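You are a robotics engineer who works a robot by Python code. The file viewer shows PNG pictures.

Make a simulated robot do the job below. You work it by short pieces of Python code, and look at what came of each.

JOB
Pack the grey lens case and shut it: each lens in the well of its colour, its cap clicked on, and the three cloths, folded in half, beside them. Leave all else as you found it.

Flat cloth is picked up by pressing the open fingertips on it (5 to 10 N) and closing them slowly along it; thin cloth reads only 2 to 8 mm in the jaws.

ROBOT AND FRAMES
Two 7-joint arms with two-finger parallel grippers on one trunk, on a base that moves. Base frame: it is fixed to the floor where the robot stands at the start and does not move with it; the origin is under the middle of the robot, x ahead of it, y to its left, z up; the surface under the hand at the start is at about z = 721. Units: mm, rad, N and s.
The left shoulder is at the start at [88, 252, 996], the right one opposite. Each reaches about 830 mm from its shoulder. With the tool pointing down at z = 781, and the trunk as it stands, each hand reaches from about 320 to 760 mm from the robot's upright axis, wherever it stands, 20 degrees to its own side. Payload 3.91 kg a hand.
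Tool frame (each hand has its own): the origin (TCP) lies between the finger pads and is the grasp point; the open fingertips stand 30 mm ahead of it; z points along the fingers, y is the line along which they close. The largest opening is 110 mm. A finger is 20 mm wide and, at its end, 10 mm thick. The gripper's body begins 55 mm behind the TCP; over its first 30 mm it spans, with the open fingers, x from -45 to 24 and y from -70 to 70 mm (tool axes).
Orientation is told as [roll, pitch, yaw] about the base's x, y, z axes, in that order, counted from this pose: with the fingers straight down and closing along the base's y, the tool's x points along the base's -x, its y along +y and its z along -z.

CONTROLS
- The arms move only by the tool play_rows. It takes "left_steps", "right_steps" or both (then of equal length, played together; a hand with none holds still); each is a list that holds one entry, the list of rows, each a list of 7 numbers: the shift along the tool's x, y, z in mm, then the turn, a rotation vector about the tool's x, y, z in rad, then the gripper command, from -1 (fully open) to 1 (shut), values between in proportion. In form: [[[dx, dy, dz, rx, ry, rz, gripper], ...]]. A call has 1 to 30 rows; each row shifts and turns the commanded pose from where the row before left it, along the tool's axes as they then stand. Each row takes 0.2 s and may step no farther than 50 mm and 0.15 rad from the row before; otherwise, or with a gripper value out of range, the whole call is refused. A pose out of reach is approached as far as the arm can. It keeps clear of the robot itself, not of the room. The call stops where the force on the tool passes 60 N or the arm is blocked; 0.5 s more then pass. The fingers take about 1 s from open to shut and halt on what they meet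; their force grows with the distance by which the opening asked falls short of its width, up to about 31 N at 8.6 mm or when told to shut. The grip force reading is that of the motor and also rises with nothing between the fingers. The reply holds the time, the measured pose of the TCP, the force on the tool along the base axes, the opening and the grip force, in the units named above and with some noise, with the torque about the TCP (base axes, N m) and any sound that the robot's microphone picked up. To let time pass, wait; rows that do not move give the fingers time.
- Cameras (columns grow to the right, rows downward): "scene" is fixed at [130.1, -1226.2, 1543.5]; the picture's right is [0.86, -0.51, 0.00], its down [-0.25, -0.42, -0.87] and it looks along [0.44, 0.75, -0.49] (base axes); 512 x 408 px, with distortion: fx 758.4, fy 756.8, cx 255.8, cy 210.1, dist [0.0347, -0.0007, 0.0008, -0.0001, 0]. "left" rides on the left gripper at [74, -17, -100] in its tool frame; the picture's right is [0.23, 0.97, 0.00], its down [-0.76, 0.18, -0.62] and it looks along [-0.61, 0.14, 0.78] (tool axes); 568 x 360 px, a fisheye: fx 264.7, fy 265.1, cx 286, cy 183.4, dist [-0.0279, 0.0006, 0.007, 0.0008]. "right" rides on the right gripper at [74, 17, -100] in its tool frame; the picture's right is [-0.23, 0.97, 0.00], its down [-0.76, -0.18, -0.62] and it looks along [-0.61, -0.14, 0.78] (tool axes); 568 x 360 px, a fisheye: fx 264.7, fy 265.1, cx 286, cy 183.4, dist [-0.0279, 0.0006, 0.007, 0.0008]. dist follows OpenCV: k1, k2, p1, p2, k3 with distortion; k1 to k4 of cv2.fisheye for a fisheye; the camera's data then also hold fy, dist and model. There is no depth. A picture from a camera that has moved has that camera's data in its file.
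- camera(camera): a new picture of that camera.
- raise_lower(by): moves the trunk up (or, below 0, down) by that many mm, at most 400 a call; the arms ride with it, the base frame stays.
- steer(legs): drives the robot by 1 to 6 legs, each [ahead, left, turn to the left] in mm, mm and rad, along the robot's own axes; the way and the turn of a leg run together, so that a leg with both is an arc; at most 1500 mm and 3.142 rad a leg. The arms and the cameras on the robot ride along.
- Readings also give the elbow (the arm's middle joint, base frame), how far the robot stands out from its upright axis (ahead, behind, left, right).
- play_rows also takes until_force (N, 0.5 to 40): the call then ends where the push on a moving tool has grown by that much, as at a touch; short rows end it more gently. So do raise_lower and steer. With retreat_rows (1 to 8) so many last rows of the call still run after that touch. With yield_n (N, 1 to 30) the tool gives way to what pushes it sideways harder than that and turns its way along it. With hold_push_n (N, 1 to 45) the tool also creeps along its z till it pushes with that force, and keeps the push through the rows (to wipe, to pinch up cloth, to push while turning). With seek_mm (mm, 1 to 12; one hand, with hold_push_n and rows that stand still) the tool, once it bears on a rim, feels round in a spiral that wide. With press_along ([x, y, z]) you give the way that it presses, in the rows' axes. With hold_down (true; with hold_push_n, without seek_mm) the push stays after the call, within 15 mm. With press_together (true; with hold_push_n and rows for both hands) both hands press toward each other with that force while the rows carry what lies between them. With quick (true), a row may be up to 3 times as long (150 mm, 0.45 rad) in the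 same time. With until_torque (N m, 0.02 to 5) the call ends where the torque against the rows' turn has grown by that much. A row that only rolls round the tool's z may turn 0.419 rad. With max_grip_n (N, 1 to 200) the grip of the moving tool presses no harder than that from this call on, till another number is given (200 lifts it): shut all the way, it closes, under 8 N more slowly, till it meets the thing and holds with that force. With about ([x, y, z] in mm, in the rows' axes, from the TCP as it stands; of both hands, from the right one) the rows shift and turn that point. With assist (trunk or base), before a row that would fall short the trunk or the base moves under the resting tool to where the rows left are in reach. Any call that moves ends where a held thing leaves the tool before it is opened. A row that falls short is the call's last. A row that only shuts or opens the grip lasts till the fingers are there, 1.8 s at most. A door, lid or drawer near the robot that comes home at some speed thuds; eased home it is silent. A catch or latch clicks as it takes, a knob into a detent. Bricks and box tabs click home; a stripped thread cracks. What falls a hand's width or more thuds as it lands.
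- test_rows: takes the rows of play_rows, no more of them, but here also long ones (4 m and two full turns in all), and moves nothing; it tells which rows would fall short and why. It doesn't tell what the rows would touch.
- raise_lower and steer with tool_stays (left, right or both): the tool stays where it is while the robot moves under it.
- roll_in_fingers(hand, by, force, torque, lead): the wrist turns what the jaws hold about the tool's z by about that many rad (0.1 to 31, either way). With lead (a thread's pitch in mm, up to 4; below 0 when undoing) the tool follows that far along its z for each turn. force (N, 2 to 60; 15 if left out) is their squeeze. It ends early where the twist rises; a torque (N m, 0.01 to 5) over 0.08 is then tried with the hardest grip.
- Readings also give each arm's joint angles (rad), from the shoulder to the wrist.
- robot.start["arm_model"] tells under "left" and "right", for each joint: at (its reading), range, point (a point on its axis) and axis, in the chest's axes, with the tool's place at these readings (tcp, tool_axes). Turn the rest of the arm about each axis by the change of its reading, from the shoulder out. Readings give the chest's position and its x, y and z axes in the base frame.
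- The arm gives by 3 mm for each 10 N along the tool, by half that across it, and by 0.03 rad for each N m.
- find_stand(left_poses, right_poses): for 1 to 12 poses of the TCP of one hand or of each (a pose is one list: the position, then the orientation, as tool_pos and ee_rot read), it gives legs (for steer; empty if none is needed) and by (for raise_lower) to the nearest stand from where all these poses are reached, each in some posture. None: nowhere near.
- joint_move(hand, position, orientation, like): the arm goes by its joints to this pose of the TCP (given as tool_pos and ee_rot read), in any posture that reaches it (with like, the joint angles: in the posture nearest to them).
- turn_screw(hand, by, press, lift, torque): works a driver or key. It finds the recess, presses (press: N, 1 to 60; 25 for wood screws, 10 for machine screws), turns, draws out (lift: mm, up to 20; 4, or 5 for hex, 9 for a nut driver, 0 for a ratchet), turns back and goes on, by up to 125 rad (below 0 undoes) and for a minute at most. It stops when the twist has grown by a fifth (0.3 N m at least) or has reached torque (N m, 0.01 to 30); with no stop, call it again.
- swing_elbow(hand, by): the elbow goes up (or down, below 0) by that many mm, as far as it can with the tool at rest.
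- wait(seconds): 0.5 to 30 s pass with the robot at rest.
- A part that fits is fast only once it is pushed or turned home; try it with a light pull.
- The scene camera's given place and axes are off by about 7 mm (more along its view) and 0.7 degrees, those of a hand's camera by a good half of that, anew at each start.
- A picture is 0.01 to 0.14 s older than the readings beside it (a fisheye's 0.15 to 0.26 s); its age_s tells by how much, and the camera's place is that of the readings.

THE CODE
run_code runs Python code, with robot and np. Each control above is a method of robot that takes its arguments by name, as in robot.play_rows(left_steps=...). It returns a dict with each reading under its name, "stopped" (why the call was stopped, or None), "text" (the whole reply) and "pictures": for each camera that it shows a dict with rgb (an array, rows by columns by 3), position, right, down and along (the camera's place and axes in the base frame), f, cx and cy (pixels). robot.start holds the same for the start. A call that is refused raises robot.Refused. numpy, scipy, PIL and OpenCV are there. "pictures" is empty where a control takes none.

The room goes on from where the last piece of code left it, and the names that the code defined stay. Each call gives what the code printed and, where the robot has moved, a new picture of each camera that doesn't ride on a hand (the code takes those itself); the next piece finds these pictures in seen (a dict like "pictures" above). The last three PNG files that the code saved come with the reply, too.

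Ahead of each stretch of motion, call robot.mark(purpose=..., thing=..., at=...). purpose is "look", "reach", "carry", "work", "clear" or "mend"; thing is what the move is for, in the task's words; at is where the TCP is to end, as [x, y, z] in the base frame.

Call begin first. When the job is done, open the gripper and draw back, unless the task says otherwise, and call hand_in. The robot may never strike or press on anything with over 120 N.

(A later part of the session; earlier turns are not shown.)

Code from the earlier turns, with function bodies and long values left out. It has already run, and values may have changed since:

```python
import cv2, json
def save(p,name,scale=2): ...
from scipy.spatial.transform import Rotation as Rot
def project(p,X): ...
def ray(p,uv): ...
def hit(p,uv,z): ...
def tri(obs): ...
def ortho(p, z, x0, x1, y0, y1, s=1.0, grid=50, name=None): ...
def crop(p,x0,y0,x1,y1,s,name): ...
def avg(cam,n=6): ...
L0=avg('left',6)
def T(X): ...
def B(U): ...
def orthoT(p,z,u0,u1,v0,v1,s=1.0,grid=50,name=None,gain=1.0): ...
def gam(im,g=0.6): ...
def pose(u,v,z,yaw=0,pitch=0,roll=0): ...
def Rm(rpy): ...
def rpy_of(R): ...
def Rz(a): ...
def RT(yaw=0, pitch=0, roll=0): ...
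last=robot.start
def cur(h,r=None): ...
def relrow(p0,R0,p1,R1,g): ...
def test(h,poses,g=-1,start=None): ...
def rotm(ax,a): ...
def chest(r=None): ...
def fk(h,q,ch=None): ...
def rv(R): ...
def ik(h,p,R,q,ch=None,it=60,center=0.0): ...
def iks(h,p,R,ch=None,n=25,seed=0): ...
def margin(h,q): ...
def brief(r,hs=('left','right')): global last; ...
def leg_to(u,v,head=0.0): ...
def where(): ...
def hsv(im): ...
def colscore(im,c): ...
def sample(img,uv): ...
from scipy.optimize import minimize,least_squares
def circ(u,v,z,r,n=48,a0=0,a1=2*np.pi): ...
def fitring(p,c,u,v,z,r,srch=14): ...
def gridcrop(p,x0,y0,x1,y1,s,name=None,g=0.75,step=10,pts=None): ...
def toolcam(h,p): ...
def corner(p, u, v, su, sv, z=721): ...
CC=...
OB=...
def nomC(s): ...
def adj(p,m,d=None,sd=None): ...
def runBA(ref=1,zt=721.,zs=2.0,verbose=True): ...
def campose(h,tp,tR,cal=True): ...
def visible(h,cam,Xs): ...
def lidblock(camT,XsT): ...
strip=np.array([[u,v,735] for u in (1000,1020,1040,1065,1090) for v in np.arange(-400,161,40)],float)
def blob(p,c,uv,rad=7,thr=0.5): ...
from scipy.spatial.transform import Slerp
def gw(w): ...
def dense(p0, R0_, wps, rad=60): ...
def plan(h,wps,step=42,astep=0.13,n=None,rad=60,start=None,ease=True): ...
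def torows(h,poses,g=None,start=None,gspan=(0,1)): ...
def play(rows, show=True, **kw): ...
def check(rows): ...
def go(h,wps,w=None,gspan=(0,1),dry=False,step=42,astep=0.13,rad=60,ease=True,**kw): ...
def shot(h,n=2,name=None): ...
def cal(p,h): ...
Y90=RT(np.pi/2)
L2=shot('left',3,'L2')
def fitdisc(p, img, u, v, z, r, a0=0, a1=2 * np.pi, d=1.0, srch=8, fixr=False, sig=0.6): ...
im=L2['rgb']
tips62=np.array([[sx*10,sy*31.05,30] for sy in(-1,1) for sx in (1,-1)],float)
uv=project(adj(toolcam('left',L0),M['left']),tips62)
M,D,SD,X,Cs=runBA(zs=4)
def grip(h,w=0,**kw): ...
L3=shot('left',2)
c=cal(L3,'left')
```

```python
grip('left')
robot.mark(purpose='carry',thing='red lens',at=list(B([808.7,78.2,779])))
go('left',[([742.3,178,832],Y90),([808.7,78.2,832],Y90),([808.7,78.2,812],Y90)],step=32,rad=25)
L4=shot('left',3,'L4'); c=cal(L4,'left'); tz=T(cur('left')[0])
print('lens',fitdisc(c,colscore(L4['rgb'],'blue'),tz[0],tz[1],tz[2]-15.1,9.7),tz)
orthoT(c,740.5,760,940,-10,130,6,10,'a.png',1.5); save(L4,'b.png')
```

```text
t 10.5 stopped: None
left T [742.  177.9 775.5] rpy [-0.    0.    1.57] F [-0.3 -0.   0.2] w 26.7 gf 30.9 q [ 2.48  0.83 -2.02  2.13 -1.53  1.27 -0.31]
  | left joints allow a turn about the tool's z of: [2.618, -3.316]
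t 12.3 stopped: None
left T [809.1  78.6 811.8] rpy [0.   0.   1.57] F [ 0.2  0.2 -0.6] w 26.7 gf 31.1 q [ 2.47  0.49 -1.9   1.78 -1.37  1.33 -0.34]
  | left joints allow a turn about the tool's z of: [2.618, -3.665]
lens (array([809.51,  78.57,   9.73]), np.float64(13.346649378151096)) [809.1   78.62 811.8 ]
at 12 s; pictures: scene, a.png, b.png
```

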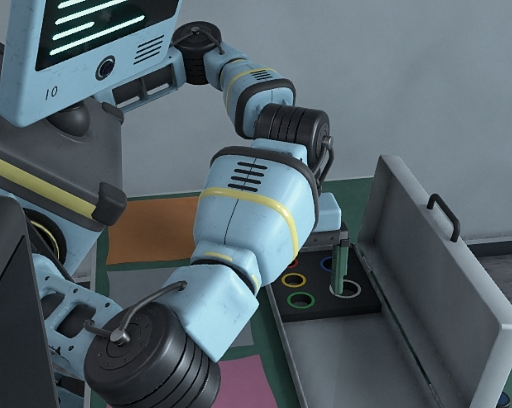

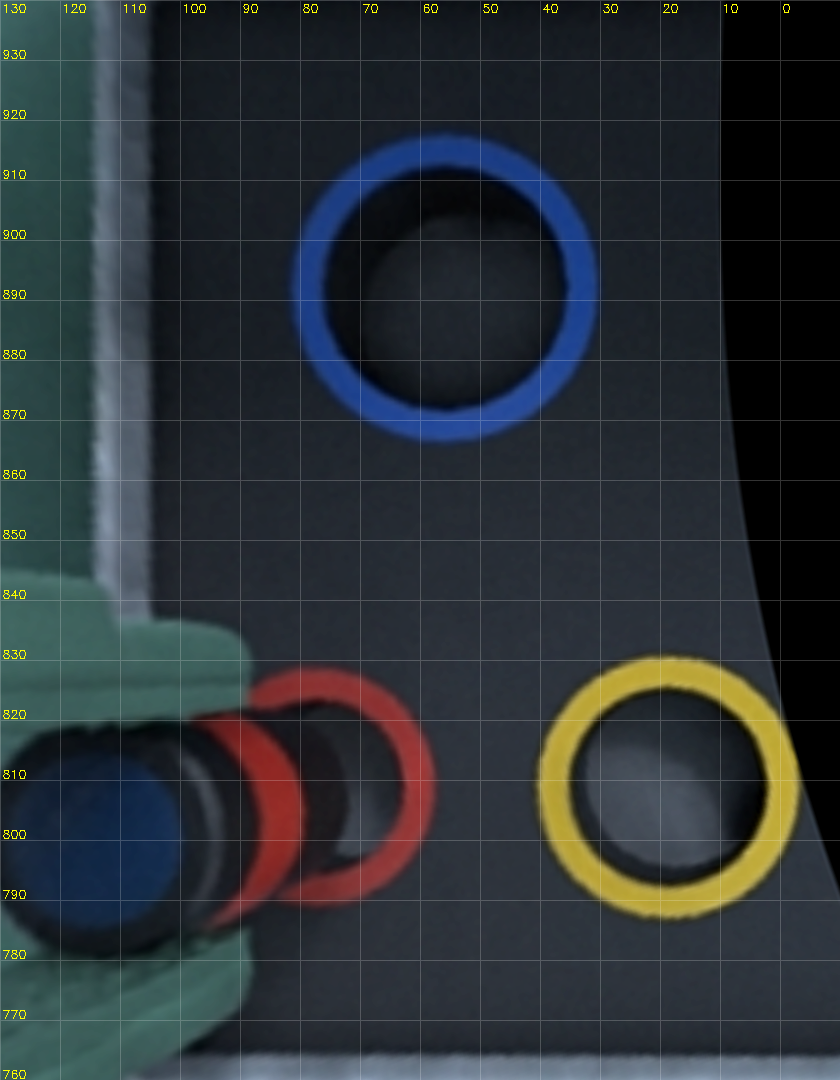

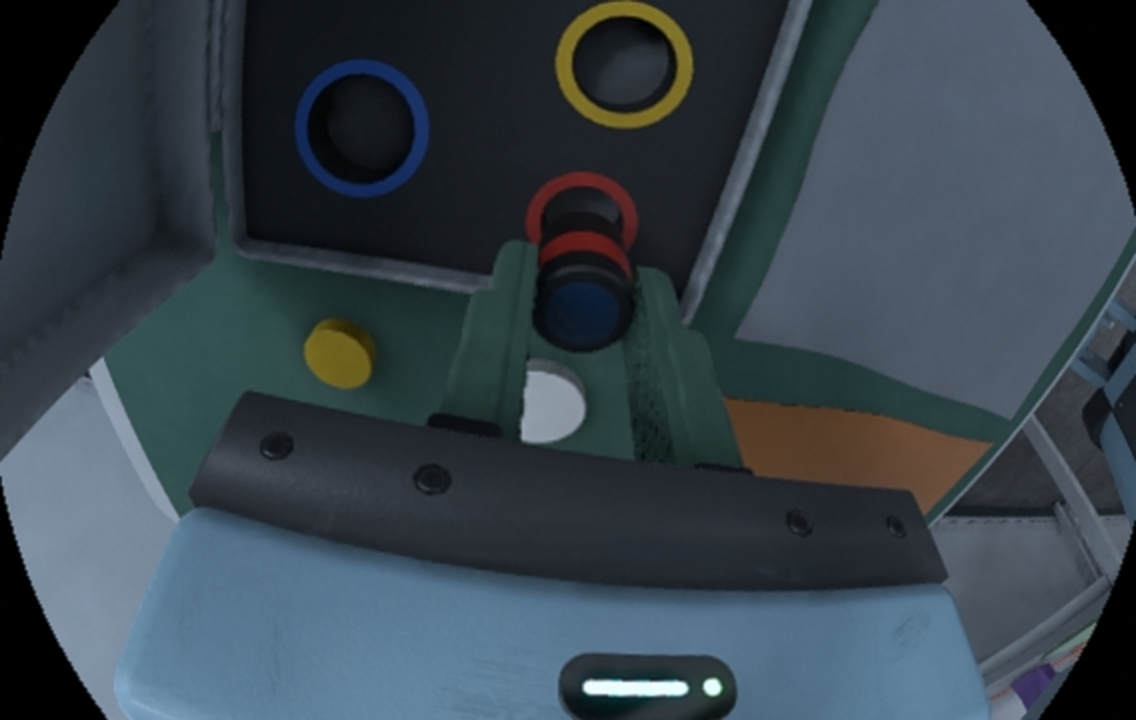

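```python
def down(h,u,v,z,R,step=6,f=5,lat=2,**kw):
    p,R0_=cur(h); t=T(p); n=max(1,int(np.ceil((t[2]-z)/step))); poses=[]
    sl=Slerp([0,1],Rot.from_matrix([R0_,R]))
    for i in range(1,n+1):
        a=min(1,i/lat) if n>lat else i/n
        poses.append((B([t[0]+(u-t[0])*a,t[1]+(v-t[1])*a,t[2]+(z-t[2])*i/n]),sl(a).as_matrix()))
    return play({h:torows(h,poses)},until_force=f,**kw)
r=down('left',808.5,77.8,772,Y90,step=5,f=5)
L5=shot('left',2); gridcrop(L5,200,60,380,210,6,'a.png')
```

```text
t 14.4 stopped: stopped in row 8 (left hand): the force on the tool changed by as much as was asked; the commanded pose now lies on the row's line, as far along as the tool got
left T [808.2  77.5 780.1] rpy [0.   0.   1.57] F [0.  0.4 0.5] w 26.7 gf 31.2 q [ 2.42  0.47 -1.94  1.78 -1.42  1.27 -0.32]
  | left joints allow a turn about the tool's z of: [2.618, -3.491]
  | stopped in row 8 (left hand): the force on the tool changed by as much as was asked; the commanded pose now lies on the row's line, as far along as the tool got
at 14 s; pictures: scene, a.png
```

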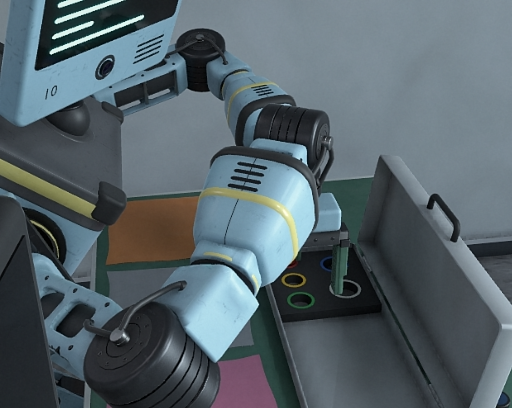

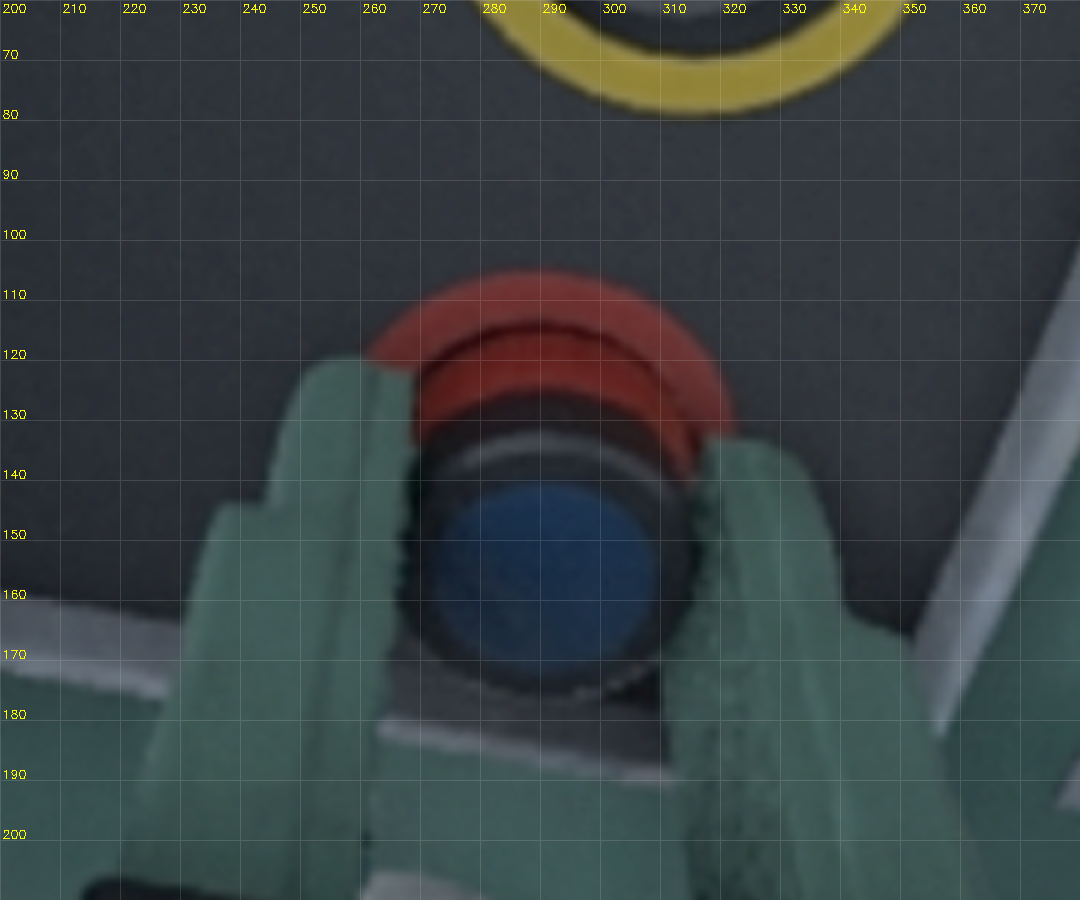

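```python
robot.mark(purpose='clear',thing='red lens',at=list(B([808.2,77.5,815])))
grip('left',46)
robot.mark(purpose='reach',thing='yellow lens',at=list(B([753,247.5,777])))
go('left',[([808.2,77.5,826],Y90),([753,247.5,826],Y90),([753,247.5,777],Y90)],w=52,step=32,rad=22)
L6=shot('left',2); c=cal(L6,'left')
for z in (763,765,767): print(fitdisc(c,colscore(L6['rgb'],'blue'),753,247.5,z,11.3))
gridcrop(L6,200,90,380,240,6,'a.png')
```

```text
t 15.0 stopped: None
left T [808.1  77.5 780.1] rpy [0.   0.   1.57] F [-0.2  0.   0. ] w 45.6 gf 0.1 q [ 2.42  0.47 -1.94  1.78 -1.42  1.27 -0.32]
  | left joints allow a turn about the tool's z of: [2.618, -3.491]
t 17.4 stopped: None
left T [752.5 247.1 776.8] rpy [-0.   -0.01  1.58] F [ 0.   0.  -0.1] w 51.6 gf 0.0 q [ 2.53  1.01 -2.05  2.11 -1.53  1.31 -0.51]
  | left joints allow a turn about the tool's z of: [2.443, -3.491]
(array([754.35, 241.05,  12.47]), np.float64(25.286839866379346))
(array([754.65, 239.88,  12.28]), np.float64(25.568878670840164))
(array([752.9 , 246.31,  10.99]), np.float64(17.751035548058795))
at 17 s; pictures: scene, a.png
```

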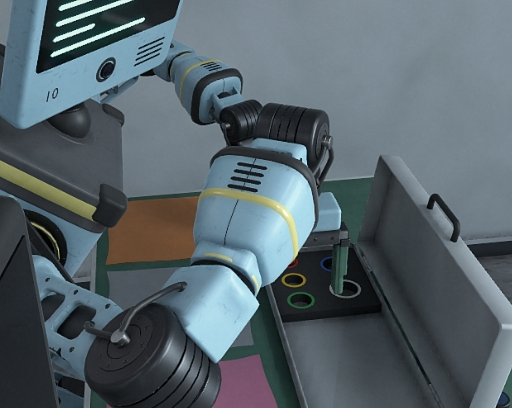

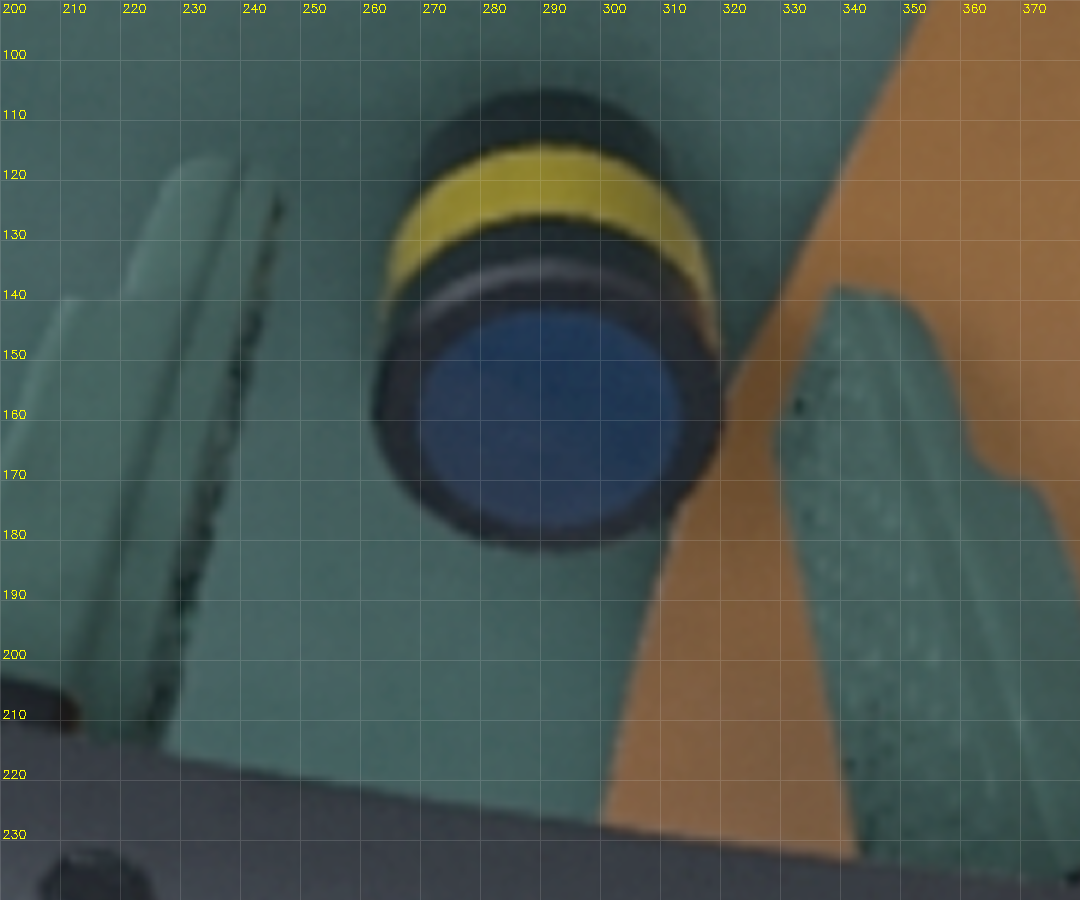

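```python
def blueness(im):
    f=im.astype(float); return np.clip((f[...,2]-f[...,0])/(f.sum(-1)+30)*200,5,60)
grip('left')
robot.mark(purpose='carry',thing='yellow lens',at=list(B([808.5,18.5,781])))
go('left',[([753,247,842],Y90),([808.5,18.5,842],Y90),([808.5,18.5,812],Y90)],step=36,rad=30)
L7=shot('left',3,'L7'); c=cal(L7,'left'); tz=T(cur('left')[0])
print('lens',fitdisc(c,blueness(L7['rgb']),tz[0],tz[1],tz[2]-11.5,11.2,srch=3),tz)
def fitring2(p,col,u,v,z,rin,a0=0,a1=2*np.pi,wd=5.0,srch=5):
    img=cv2.GaussianBlur(colscore(p['rgb'],col),(0,0),0.6); d=0.8
    def f(x):
        s=lambda rr: sample(img,project(p,circ(x[0],x[1],z,rr,64,a0,a1))).mean()
        return -(s(x[2]+wd-d)-s(x[2]+wd+d)+s(x[2]+d)-s(x[2]-d))
    best=min(((f([u+a,v+b,rin]),u+a,v+b) for a in np.arange(-srch,srch+.1,1.) for b in np.arange(-srch,srch+.1,1.)))
    x0=np.array([best[1],best[2],rin]); o=minimize(f,x0,method='Nelder-Mead',options=dict(xatol=0.02,fatol=0.01,initial_simplex=x0+np.r_[np.zeros((1,3)),np.eye(3)*0.5]))
    return o.x,-o.fun
for z in (738,741): print(z,fitring2(c,'yellow',808.5,18.5,z,16.6,-3.6,0.45),fitring2(cal(L4,'left'),'yellow',808.5,18.5,z,16.6),fitring2(c,'blue',892,56,z,20.5),fitring2(cal(L4,'left'),'blue',892,56,z,20.5))
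orthoT(c,740,760,940,-80,100,6,10,'a.png',1.5)
```

```text
t 18.2 stopped: None
left T [752.6 247.1 777.7] rpy [-0.   -0.01  1.57] F [ 0.2  0.1 -0.1] w 30.5 gf 31.0 q [ 2.53  1.01 -2.05  2.11 -1.52  1.31 -0.52]
  | left joints allow a turn about the tool's z of: [2.443, -3.491]
t 20.7 stopped: None
left T [809.6  18.5 812.1] rpy [0.   0.   1.58] F [-0.3 -0.  -0.6] w 30.5 gf 30.9 q [ 2.46  0.32 -1.89  1.68 -1.34  1.32 -0.27]
  | left joints allow a turn about the tool's z of: [2.618, -3.665]
lens (array([810.69,  19.07,  11.38]), np.float64(23.827602889479852)) [809.64  18.47 812.1 ]
738 (array([808.23,  19.73,  17.36]), np.float64(74.9607519045075)) (array([808.56,  18.94,  16.89]), np.float64(99.71139515390085)) (array([894.59,  58.05,  21.17]), np.float64(50.57086331433815)) (array([892.91,  56.63,  20.74]), np.float64(59.73444209318798))
741 (array([808.62,  18.42,  16.98]), np.float64(76.33834017432721)) (array([808.92,  18.71,  16.56]), np.float64(101.24258529899434)) (array([893.48,  56.1 ,  20.77]), np.float64(51.56370983865315)) (array([891.82,  55.73,  20.34]), np.float64(60.75536589135552))
at 21 s; pictures: scene, a.png
```

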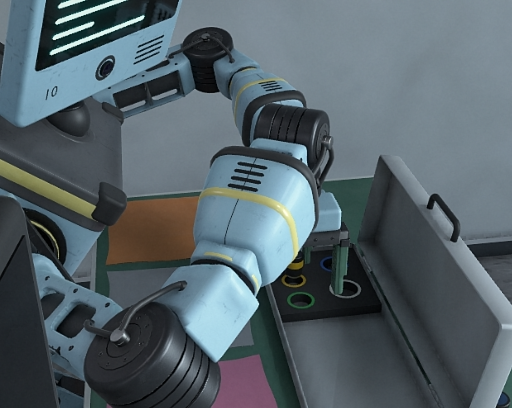

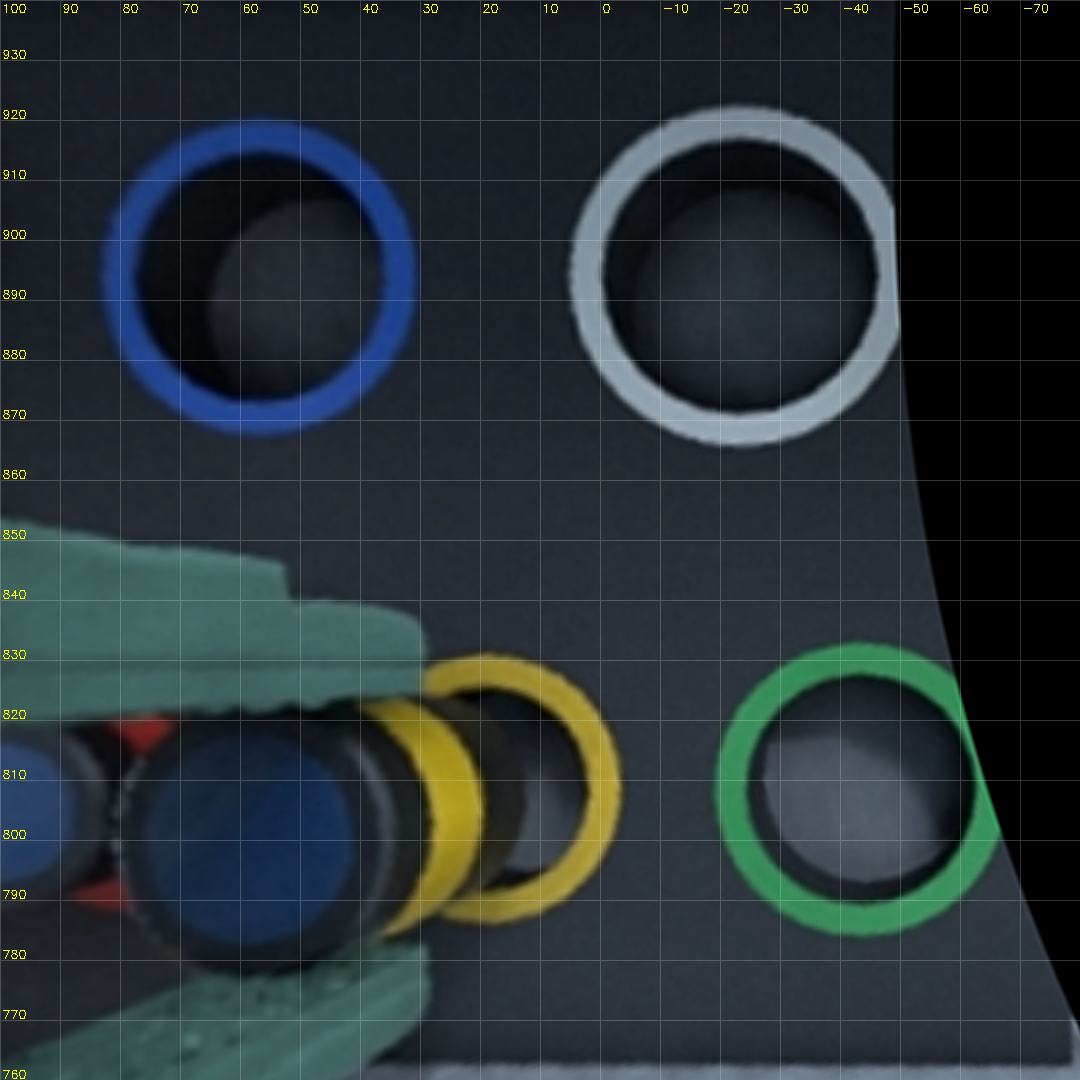

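```python
r=down('left',807.7,18.1,775,Y90,step=5,f=5)
L8=shot('left',2); gridcrop(L8,200,60,380,240,5,'a.png')
```

```text
t 22.9 stopped: stopped in row 8 (left hand): the force on the tool changed by as much as was asked; the commanded pose now lies on the row's line, as far along as the tool got
left T [807.7  17.3 783. ] rpy [-0.    0.01  1.57] F [ 0.6 -2.3  0.4] w 30.5 gf 31.0 q [ 2.41  0.32 -1.91  1.69 -1.4   1.27 -0.26]
  | left joints allow a turn about the tool's z of: [2.618, -3.665]
  | stopped in row 8 (left hand): the force on the tool changed by as much as was asked; the commanded pose now lies on the row's line, as far along as the tool got
at 23 s; pictures: scene, a.png
```

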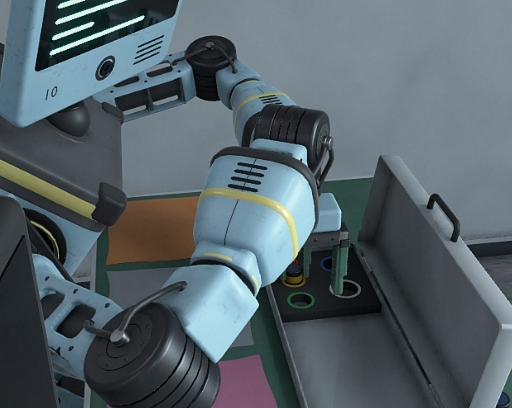

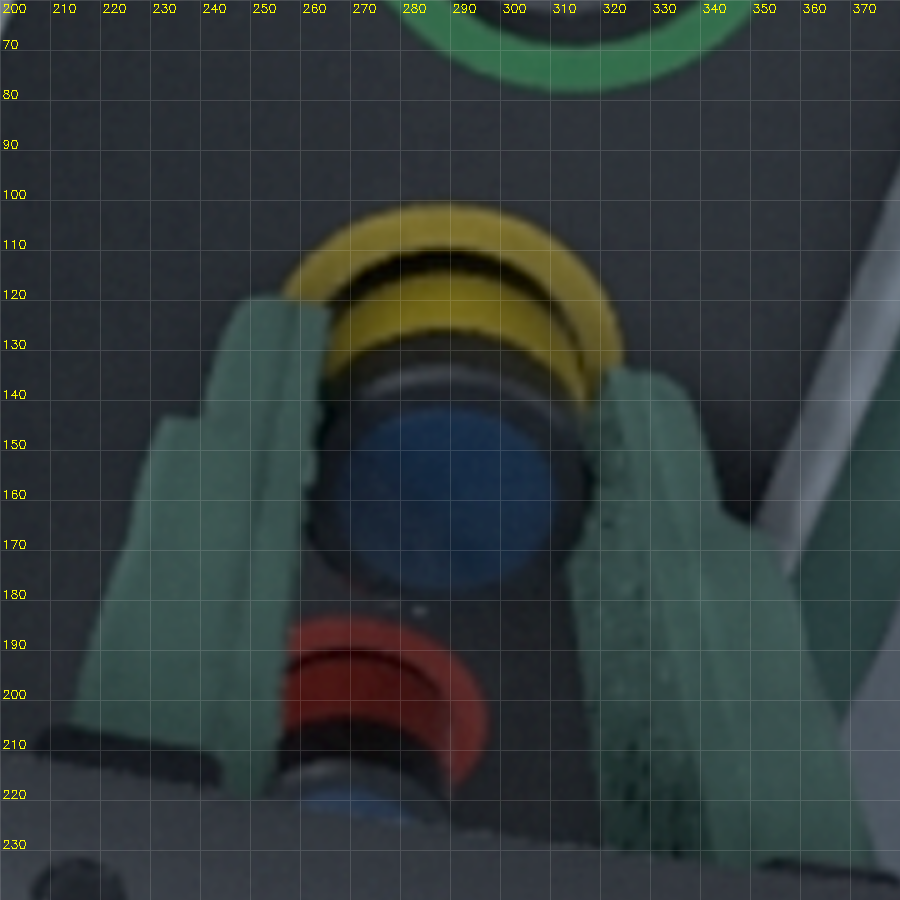

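```python
robot.mark(purpose='clear',thing='yellow lens',at=list(B([807.7,17.3,830])))
grip('left',52)
q0=np.array(last['left_joint angles'])
for U,e in (([1000,270,870],[0.2,0.3,2.7]),([1010,270,880],[0.3,0.35,2.6]),([1010,260,870],[0.35,0.35,2.7]),([1000,260,870],[0.3,0.25,2.8]),([1010,280,880],[0.3,0.4,2.5])):
    tR=RT(e[2],e[1],e[0]); cam=campose('left',B(U),tR); ok=visible('left',cam,B(strip))&~lidblock(T(cam['position']),strip)
    q,er,a,pts=ik('left',B(U),tR,q0,None,50); print(U,e,ok.mean(),q,er,T(cam['position']))
```

```text
t 23.4 stopped: None
left T [806.9  18.7 782.7] rpy [-0.    0.    1.57] F [ 0.  -0.1 -0.1] w 51.6 gf 0.0 q [ 2.41  0.31 -1.91  1.7  -1.4   1.28 -0.25]
  | left joints allow a turn about the tool's z of: [2.618, -3.665]
[1000, 270, 870] [0.2, 0.3, 2.7] 0.7866666666666666 [ 2.4   0.64 -1.83  0.97 -1.11  1.28 -0.2 ] 0.09021273687835639 [1055.24  287.64  983.47]
[1010, 270, 880] [0.3, 0.35, 2.6] 0.6933333333333334 [ 2.36  0.57 -1.76  0.75 -0.99  1.39 -0.45] 0.015294511315367198 [1067.96  292.24  991.28]
[1010, 260, 870] [0.35, 0.35, 2.7] 0.96 [ 2.34  0.59 -1.76  0.81 -0.98  1.33 -0.35] 0.0064034675113943855 [1068.17  291.61  978.88]
[1000, 260, 870] [0.3, 0.25, 2.8] 0.9866666666666667 [ 2.38  0.6  -1.81  0.89 -1.04  1.34 -0.15] 0.14376321491347915 [1062.67  289.65  976.91]
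[1010, 280, 880] [0.3, 0.4, 2.5] 0.41333333333333333 [ 2.34  0.57 -1.74  0.7  -0.96  1.42 -0.61] 0.03627714123948103 [1065.39  299.7   993.05]
at 23 s; pictures: scene
```

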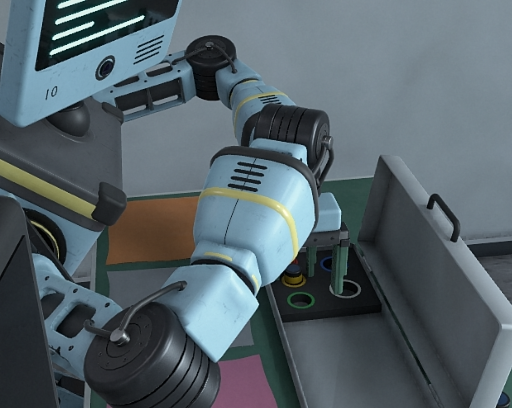

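```python
robot.mark(purpose='look',thing='lenses and caps behind the lid',at=list(B([1000,250,850])))
go('left',[([807,18.7,835],Y90),([870,200,850],RT(2.05,0.05,0.1)),([1000,250,850],RT(2.85,0.25,0.35))],w=70,rad=40)
L9=shot('left',5,'L9'); c=cal(L9,'left'); gridcrop(L9,0,0,568,360,2.2,'a.png',step=0)
orthoT(c,720,900,1200,-500,300,1.6,50,'b.png',1.6)
```

```text
t 26.8 stopped: None
left T [1001.7  249.4  849.9] rpy [0.35 0.24 2.85] F [-0.1 -0.3 -0.1] w 69.7 gf 0.0 q [ 2.33  0.58 -1.79  0.88 -1.02  1.31 -0.12]
  | left joints allow a turn about the tool's z of: [2.967, -3.316]
at 27 s; pictures: scene, a.png, b.png
```

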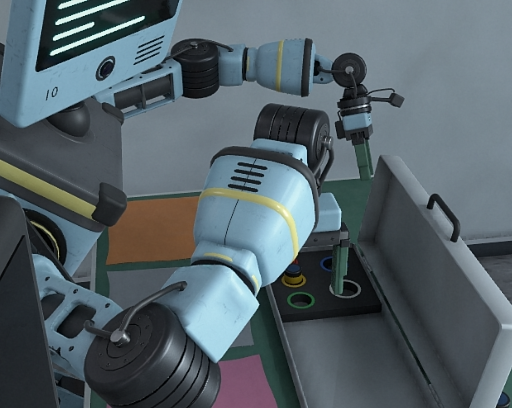

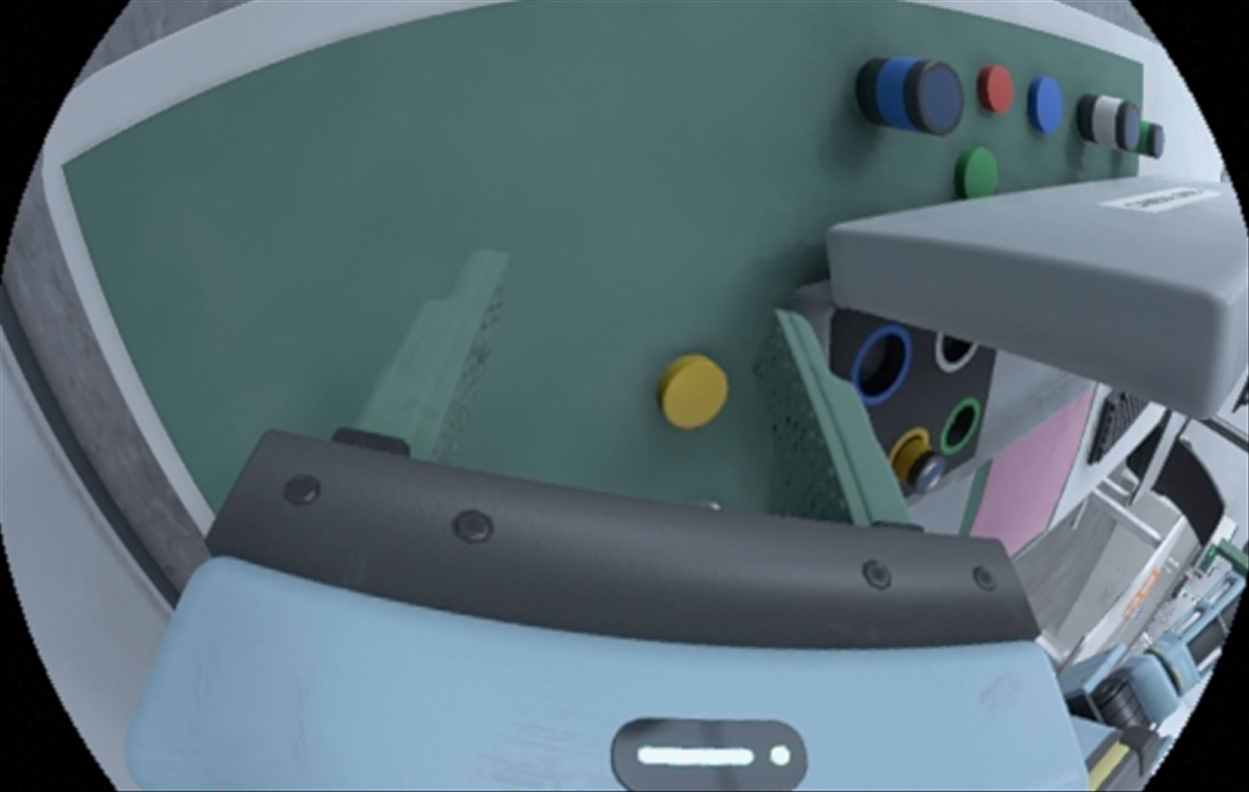

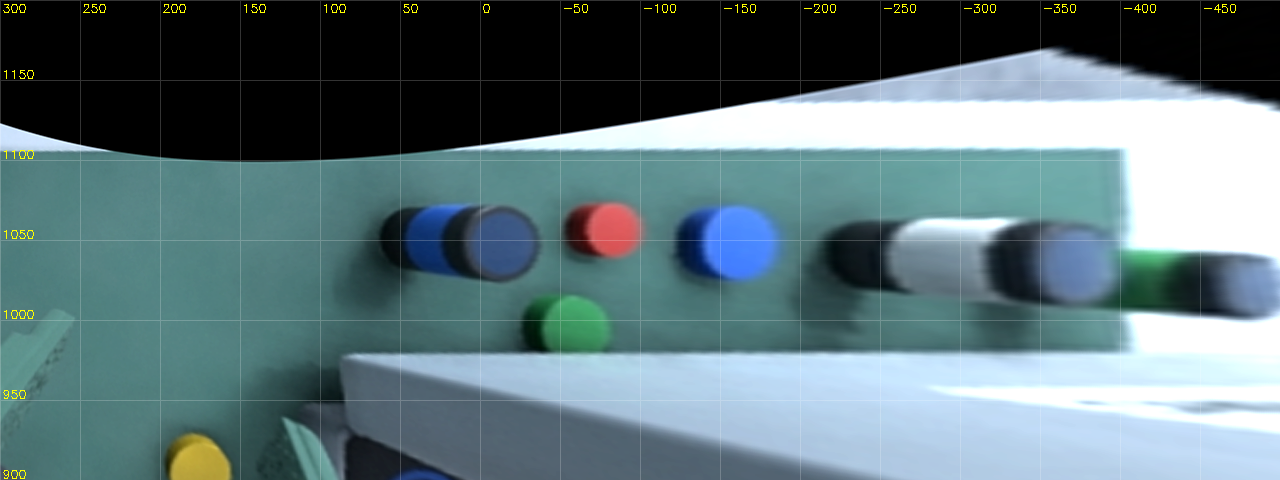

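```python
c=cal(L9,'left')
for z in (726,728): print(fitdisc(c,colscore(L9['rgb'],'yellow'),910,176,z,18.3),fitdisc(cal(L7,'left'),colscore(L7['rgb'],'yellow'),908,176,z,18.3),fitdisc(cal(L4,'left'),colscore(L4['rgb'],'yellow'),908,176,z,18.3))
robot.mark(purpose='reach',thing='yellow cap',at=list(B([908,177,749])))
go('left',[([925,200,820],RT(1.8)),([908,177,785],Y90)],w=58,rad=40)
L10=shot('left',3); c=cal(L10,'left')
for z in (726,728): print(fitdisc(c,colscore(L10['rgb'],'yellow'),908,177,z,18.3,a0=-0.5,a1=3.6))
gridcrop(L10,200,60,380,210,6,'a.png'); orthoT(c,727,860,960,120,230,8,10,'b.png',1.4)
```

```text
(array([909.26, 178.08,  18.79]), np.float64(25.247576095851656)) (array([901.41, 173.03,  18.46]), np.float64(0.15550961329009497)) (array([906.95, 173.33,  17.94]), np.float64(28.70467280895543))
(array([910.63, 179.06,  18.63]), np.float64(25.45723173962334)) (array([900.65, 170.61,  18.26]), np.float64(0.15697999251620634)) (array([906.14, 171.54,  17.75]), np.float64(28.984151491138682))
t 29.7 stopped: None
left T [908.2 176.6 784.1] rpy [-0.   -0.    1.58] F [ 0.1  0.  -0.1] w 58.9 gf 0.1 q [ 2.37  0.56 -1.92  1.41 -1.38  1.34 -0.76]
  | left joints allow a turn about the tool's z of: [2.269, -3.84]
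(array([908.73, 177.13,  18.63]), np.float64(45.255665861487486))
(array([908.96, 176.21,  18.39]), np.float64(45.700851062742416))
at 30 s; pictures: scene, a.png, b.png
```

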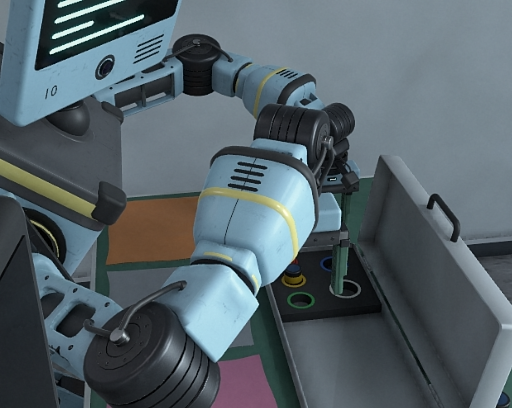

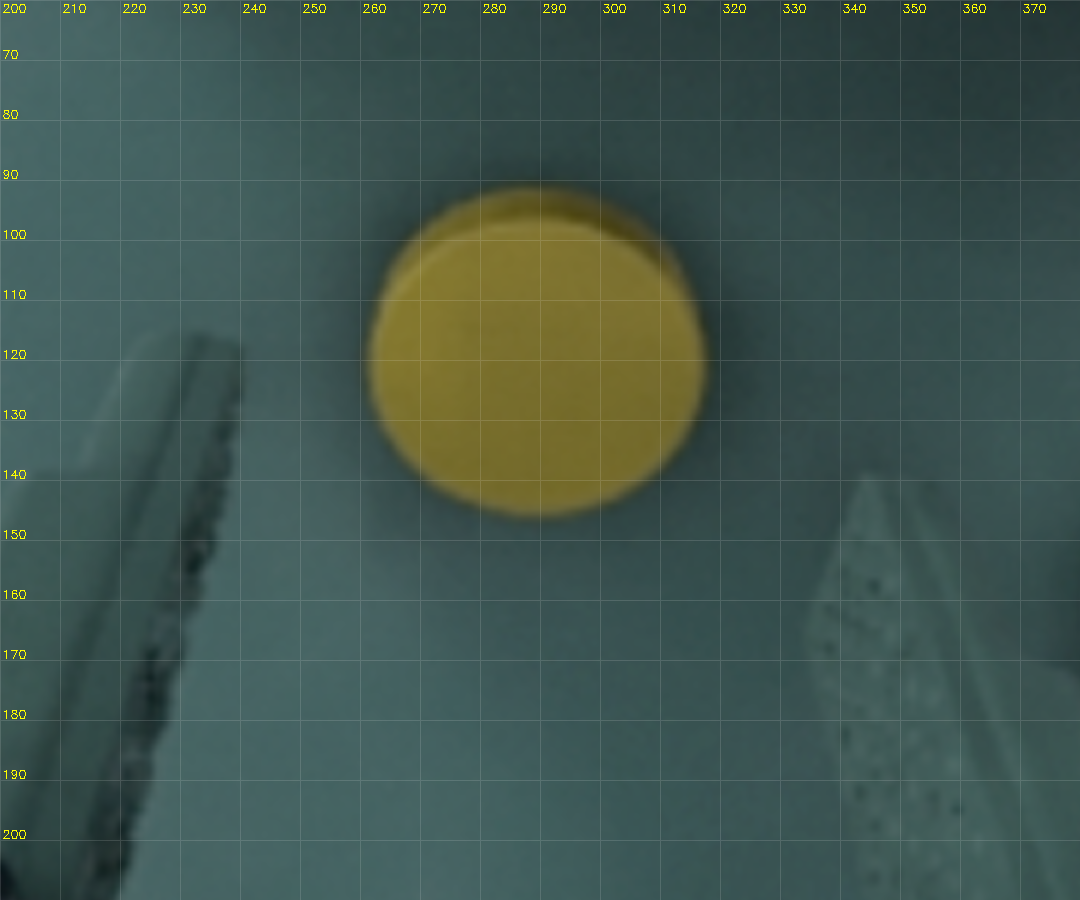

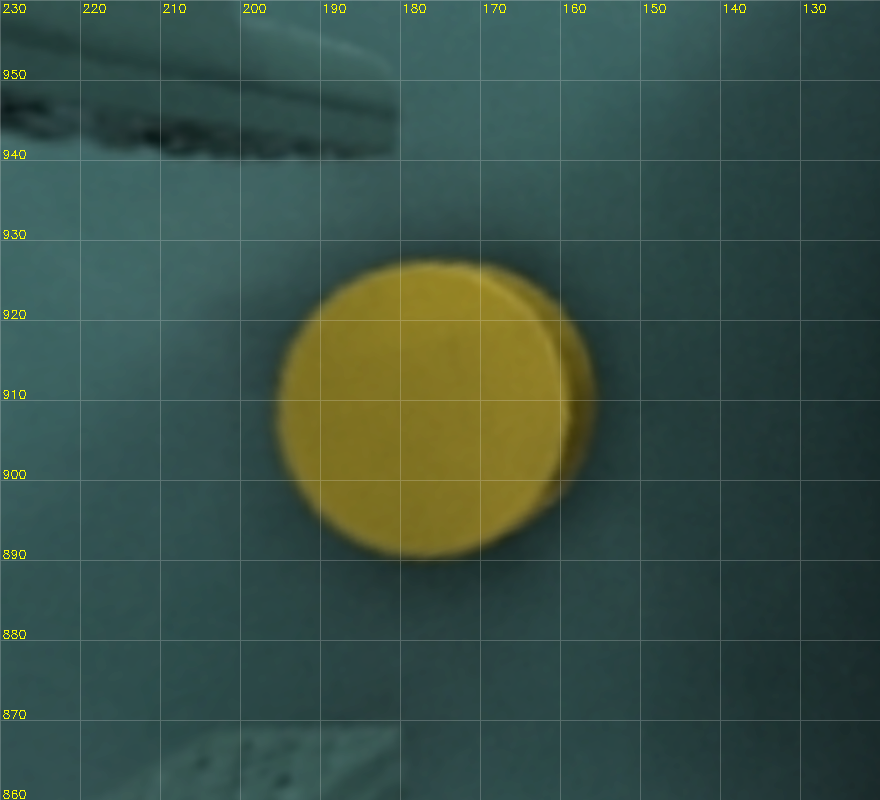

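```python
r=down('left',908.2,176.8,742,Y90,step=5,f=3)
L11=shot('left',2); c=cal(L11,'left')
for z in (726,728,730): print(fitdisc(c,colscore(L11['rgb'],'yellow'),908,177,z,18.3,a0=-0.5,a1=3.6))
gridcrop(L11,200,60,380,210,6,'a.png')
```

```text
t 32.0 stopped: stopped in row 9 (left hand): the force on the tool changed by as much as was asked; the commanded pose now lies on the row's line, as far along as the tool got
left T [908.  176.7 749.6] rpy [ 0.   -0.    1.57] F [ 0.4 -0.1  0.5] w 58.6 gf 0.1 q [ 2.32  0.54 -1.96  1.4  -1.4   1.28 -0.76]
  | left joints allow a turn about the tool's z of: [2.094, -3.84]
  | stopped in row 9 (left hand): the force on the tool changed by as much as was asked; the commanded pose now lies on the row's line, as far along as the tool got
(array([908.09, 177.61,  18.65]), np.float64(40.78363281069504))
(array([908.41, 176.43,  18.33]), np.float64(41.26271915033574))
(array([908.72, 175.23,  18.04]), np.float64(41.7508918273835))
at 32 s; pictures: scene, a.png
```

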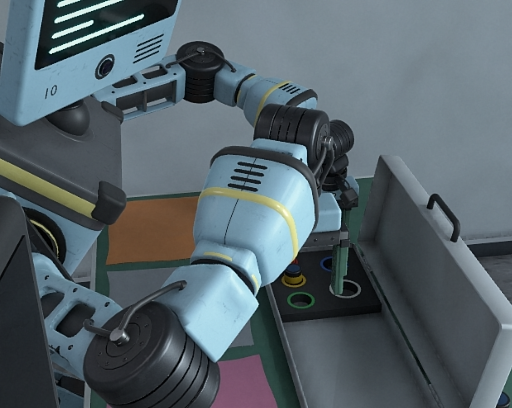

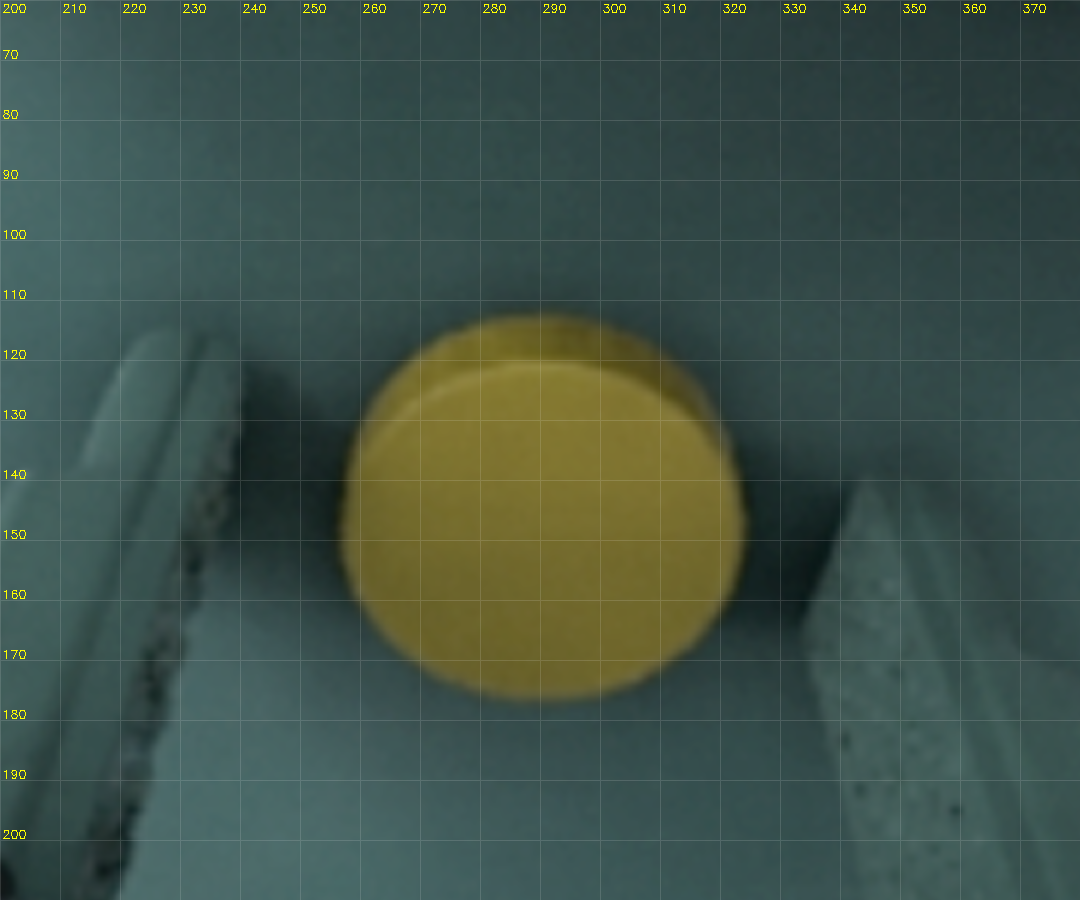

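```python
play({'left':[[0,0,-0.6,0,0,0,gw(42)],[0,0,0,0,0,0,1]]})
robot.mark(purpose='carry',thing='yellow cap',at=list(B([807.7,18.3,800])))
go('left',[([905,177,828],Y90),([807.7,18.3,828],Y90)],step=36,rad=40)
L12=shot('left',3); c=cal(L12,'left'); tz=T(cur('left')[0])
print('cap',fitdisc(c,colscore(L12['rgb'],'yellow'),tz[0],tz[1],tz[2]-21.5,18.2,a0=0.7,a1=2.4,srch=3,fixr=True),tz)
gridcrop(L12,220,60,360,200,8,'a.png'); orthoT(c,770,760,860,-30,90,9,10,'b.png',1.6)
```

```text
t 33.3 stopped: None
left T [907.9 176.7 750.5] rpy [ 0.   -0.    1.57] F [-0.1  0.1 -0.1] w 35.6 gf 31.2 q [ 2.32  0.54 -1.96  1.4  -1.4   1.28 -0.76]
  | left joints allow a turn about the tool's z of: [2.094, -3.84]
t 35.5 stopped: None
left T [807.8  18.5 828.5] rpy [-0.    0.    1.57] F [ 0.2 -0.  -0.2] w 35.6 gf 31.0 q [ 2.48  0.32 -1.87  1.69 -1.32  1.34 -0.28]
  | left joints allow a turn about the tool's z of: [2.618, -3.665]
cap (array([808.07,  18.4 ,  18.49]), np.float64(40.38059861505434)) [807.8   18.51 828.5 ]
at 36 s; pictures: scene, a.png, b.png
```

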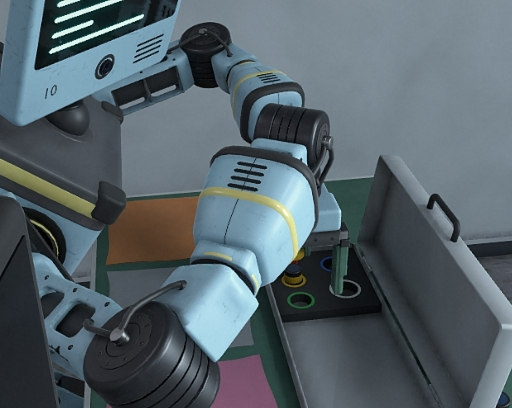

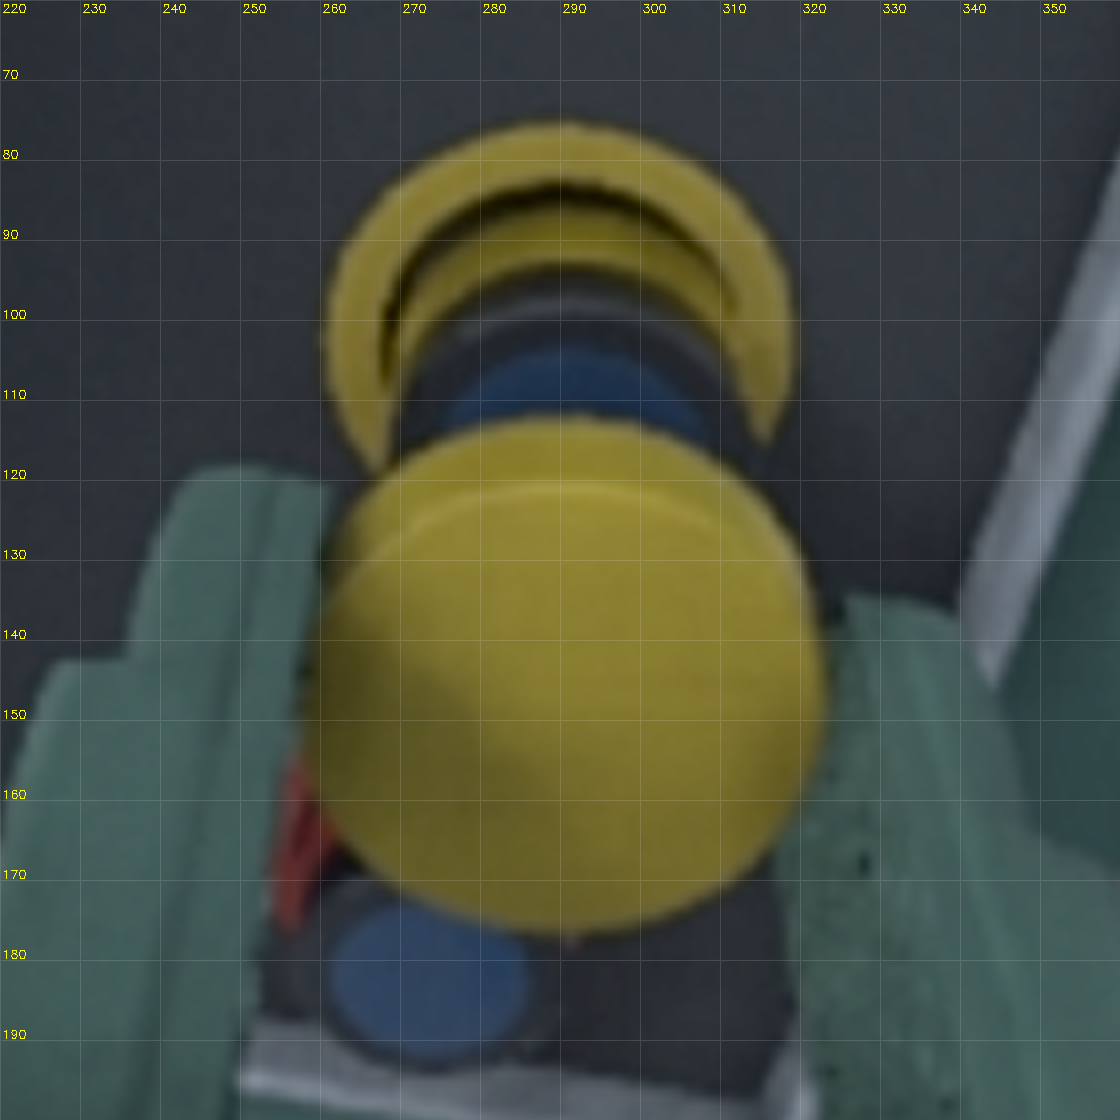

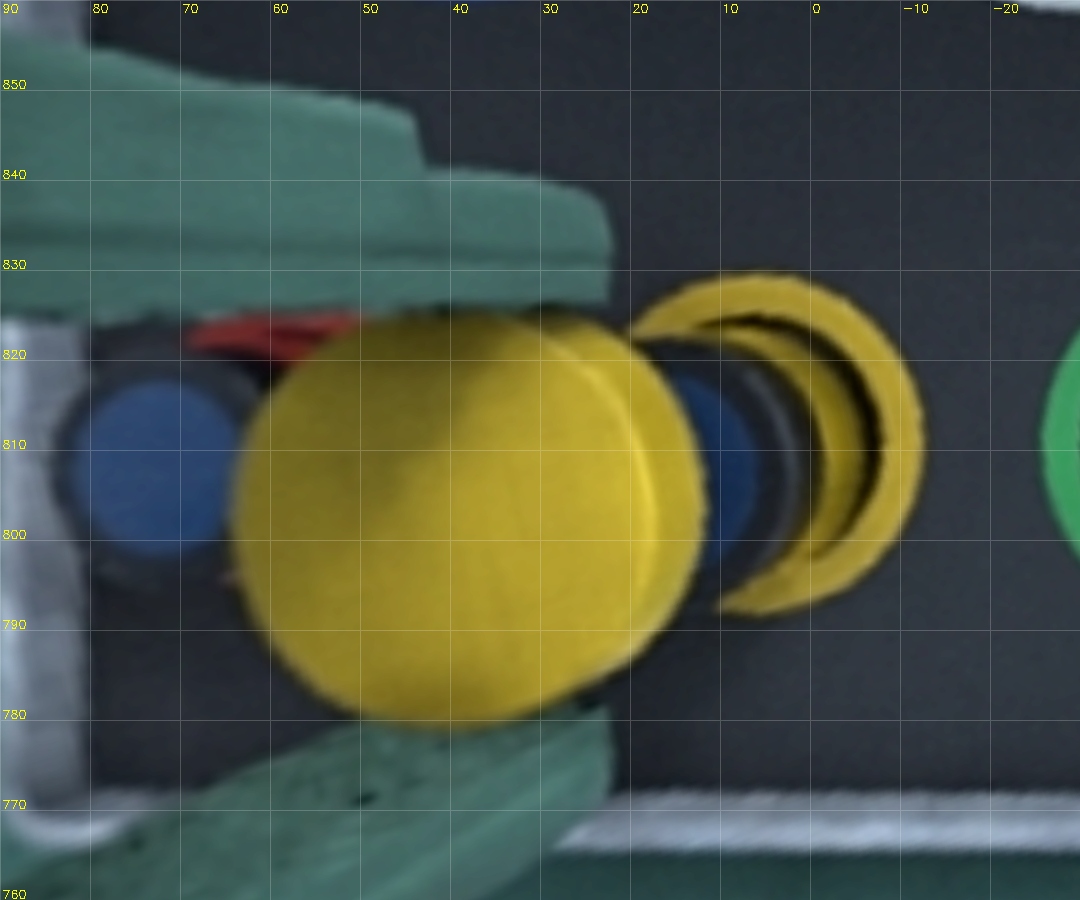

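```python
robot.mark(purpose='work',thing='yellow cap',at=list(B([807.3,17.6,794])))
r=down('left',807.3,17.6,790,Y90,step=5,f=5)
L13=shot('left',2); gridcrop(L13,220,60,360,200,6,'a.png')
```

```text
t 37.7 stopped: stopped in row 8 (left hand): the force on the tool changed by as much as was asked; the commanded pose now lies on the row's line, as far along as the tool got
left T [807.3  18.  798.2] rpy [-0.    0.    1.58] F [ 0.3  0.1 -0.3] w 35.6 gf 30.5 q [ 2.43  0.32 -1.9   1.69 -1.37  1.3  -0.25]
  | left joints allow a turn about the tool's z of: [2.618, -3.665]
  | stopped in row 8 (left hand): the force on the tool changed by as much as was asked; the commanded pose now lies on the row's line, as far along as the tool got
at 38 s; pictures: scene, a.png
```

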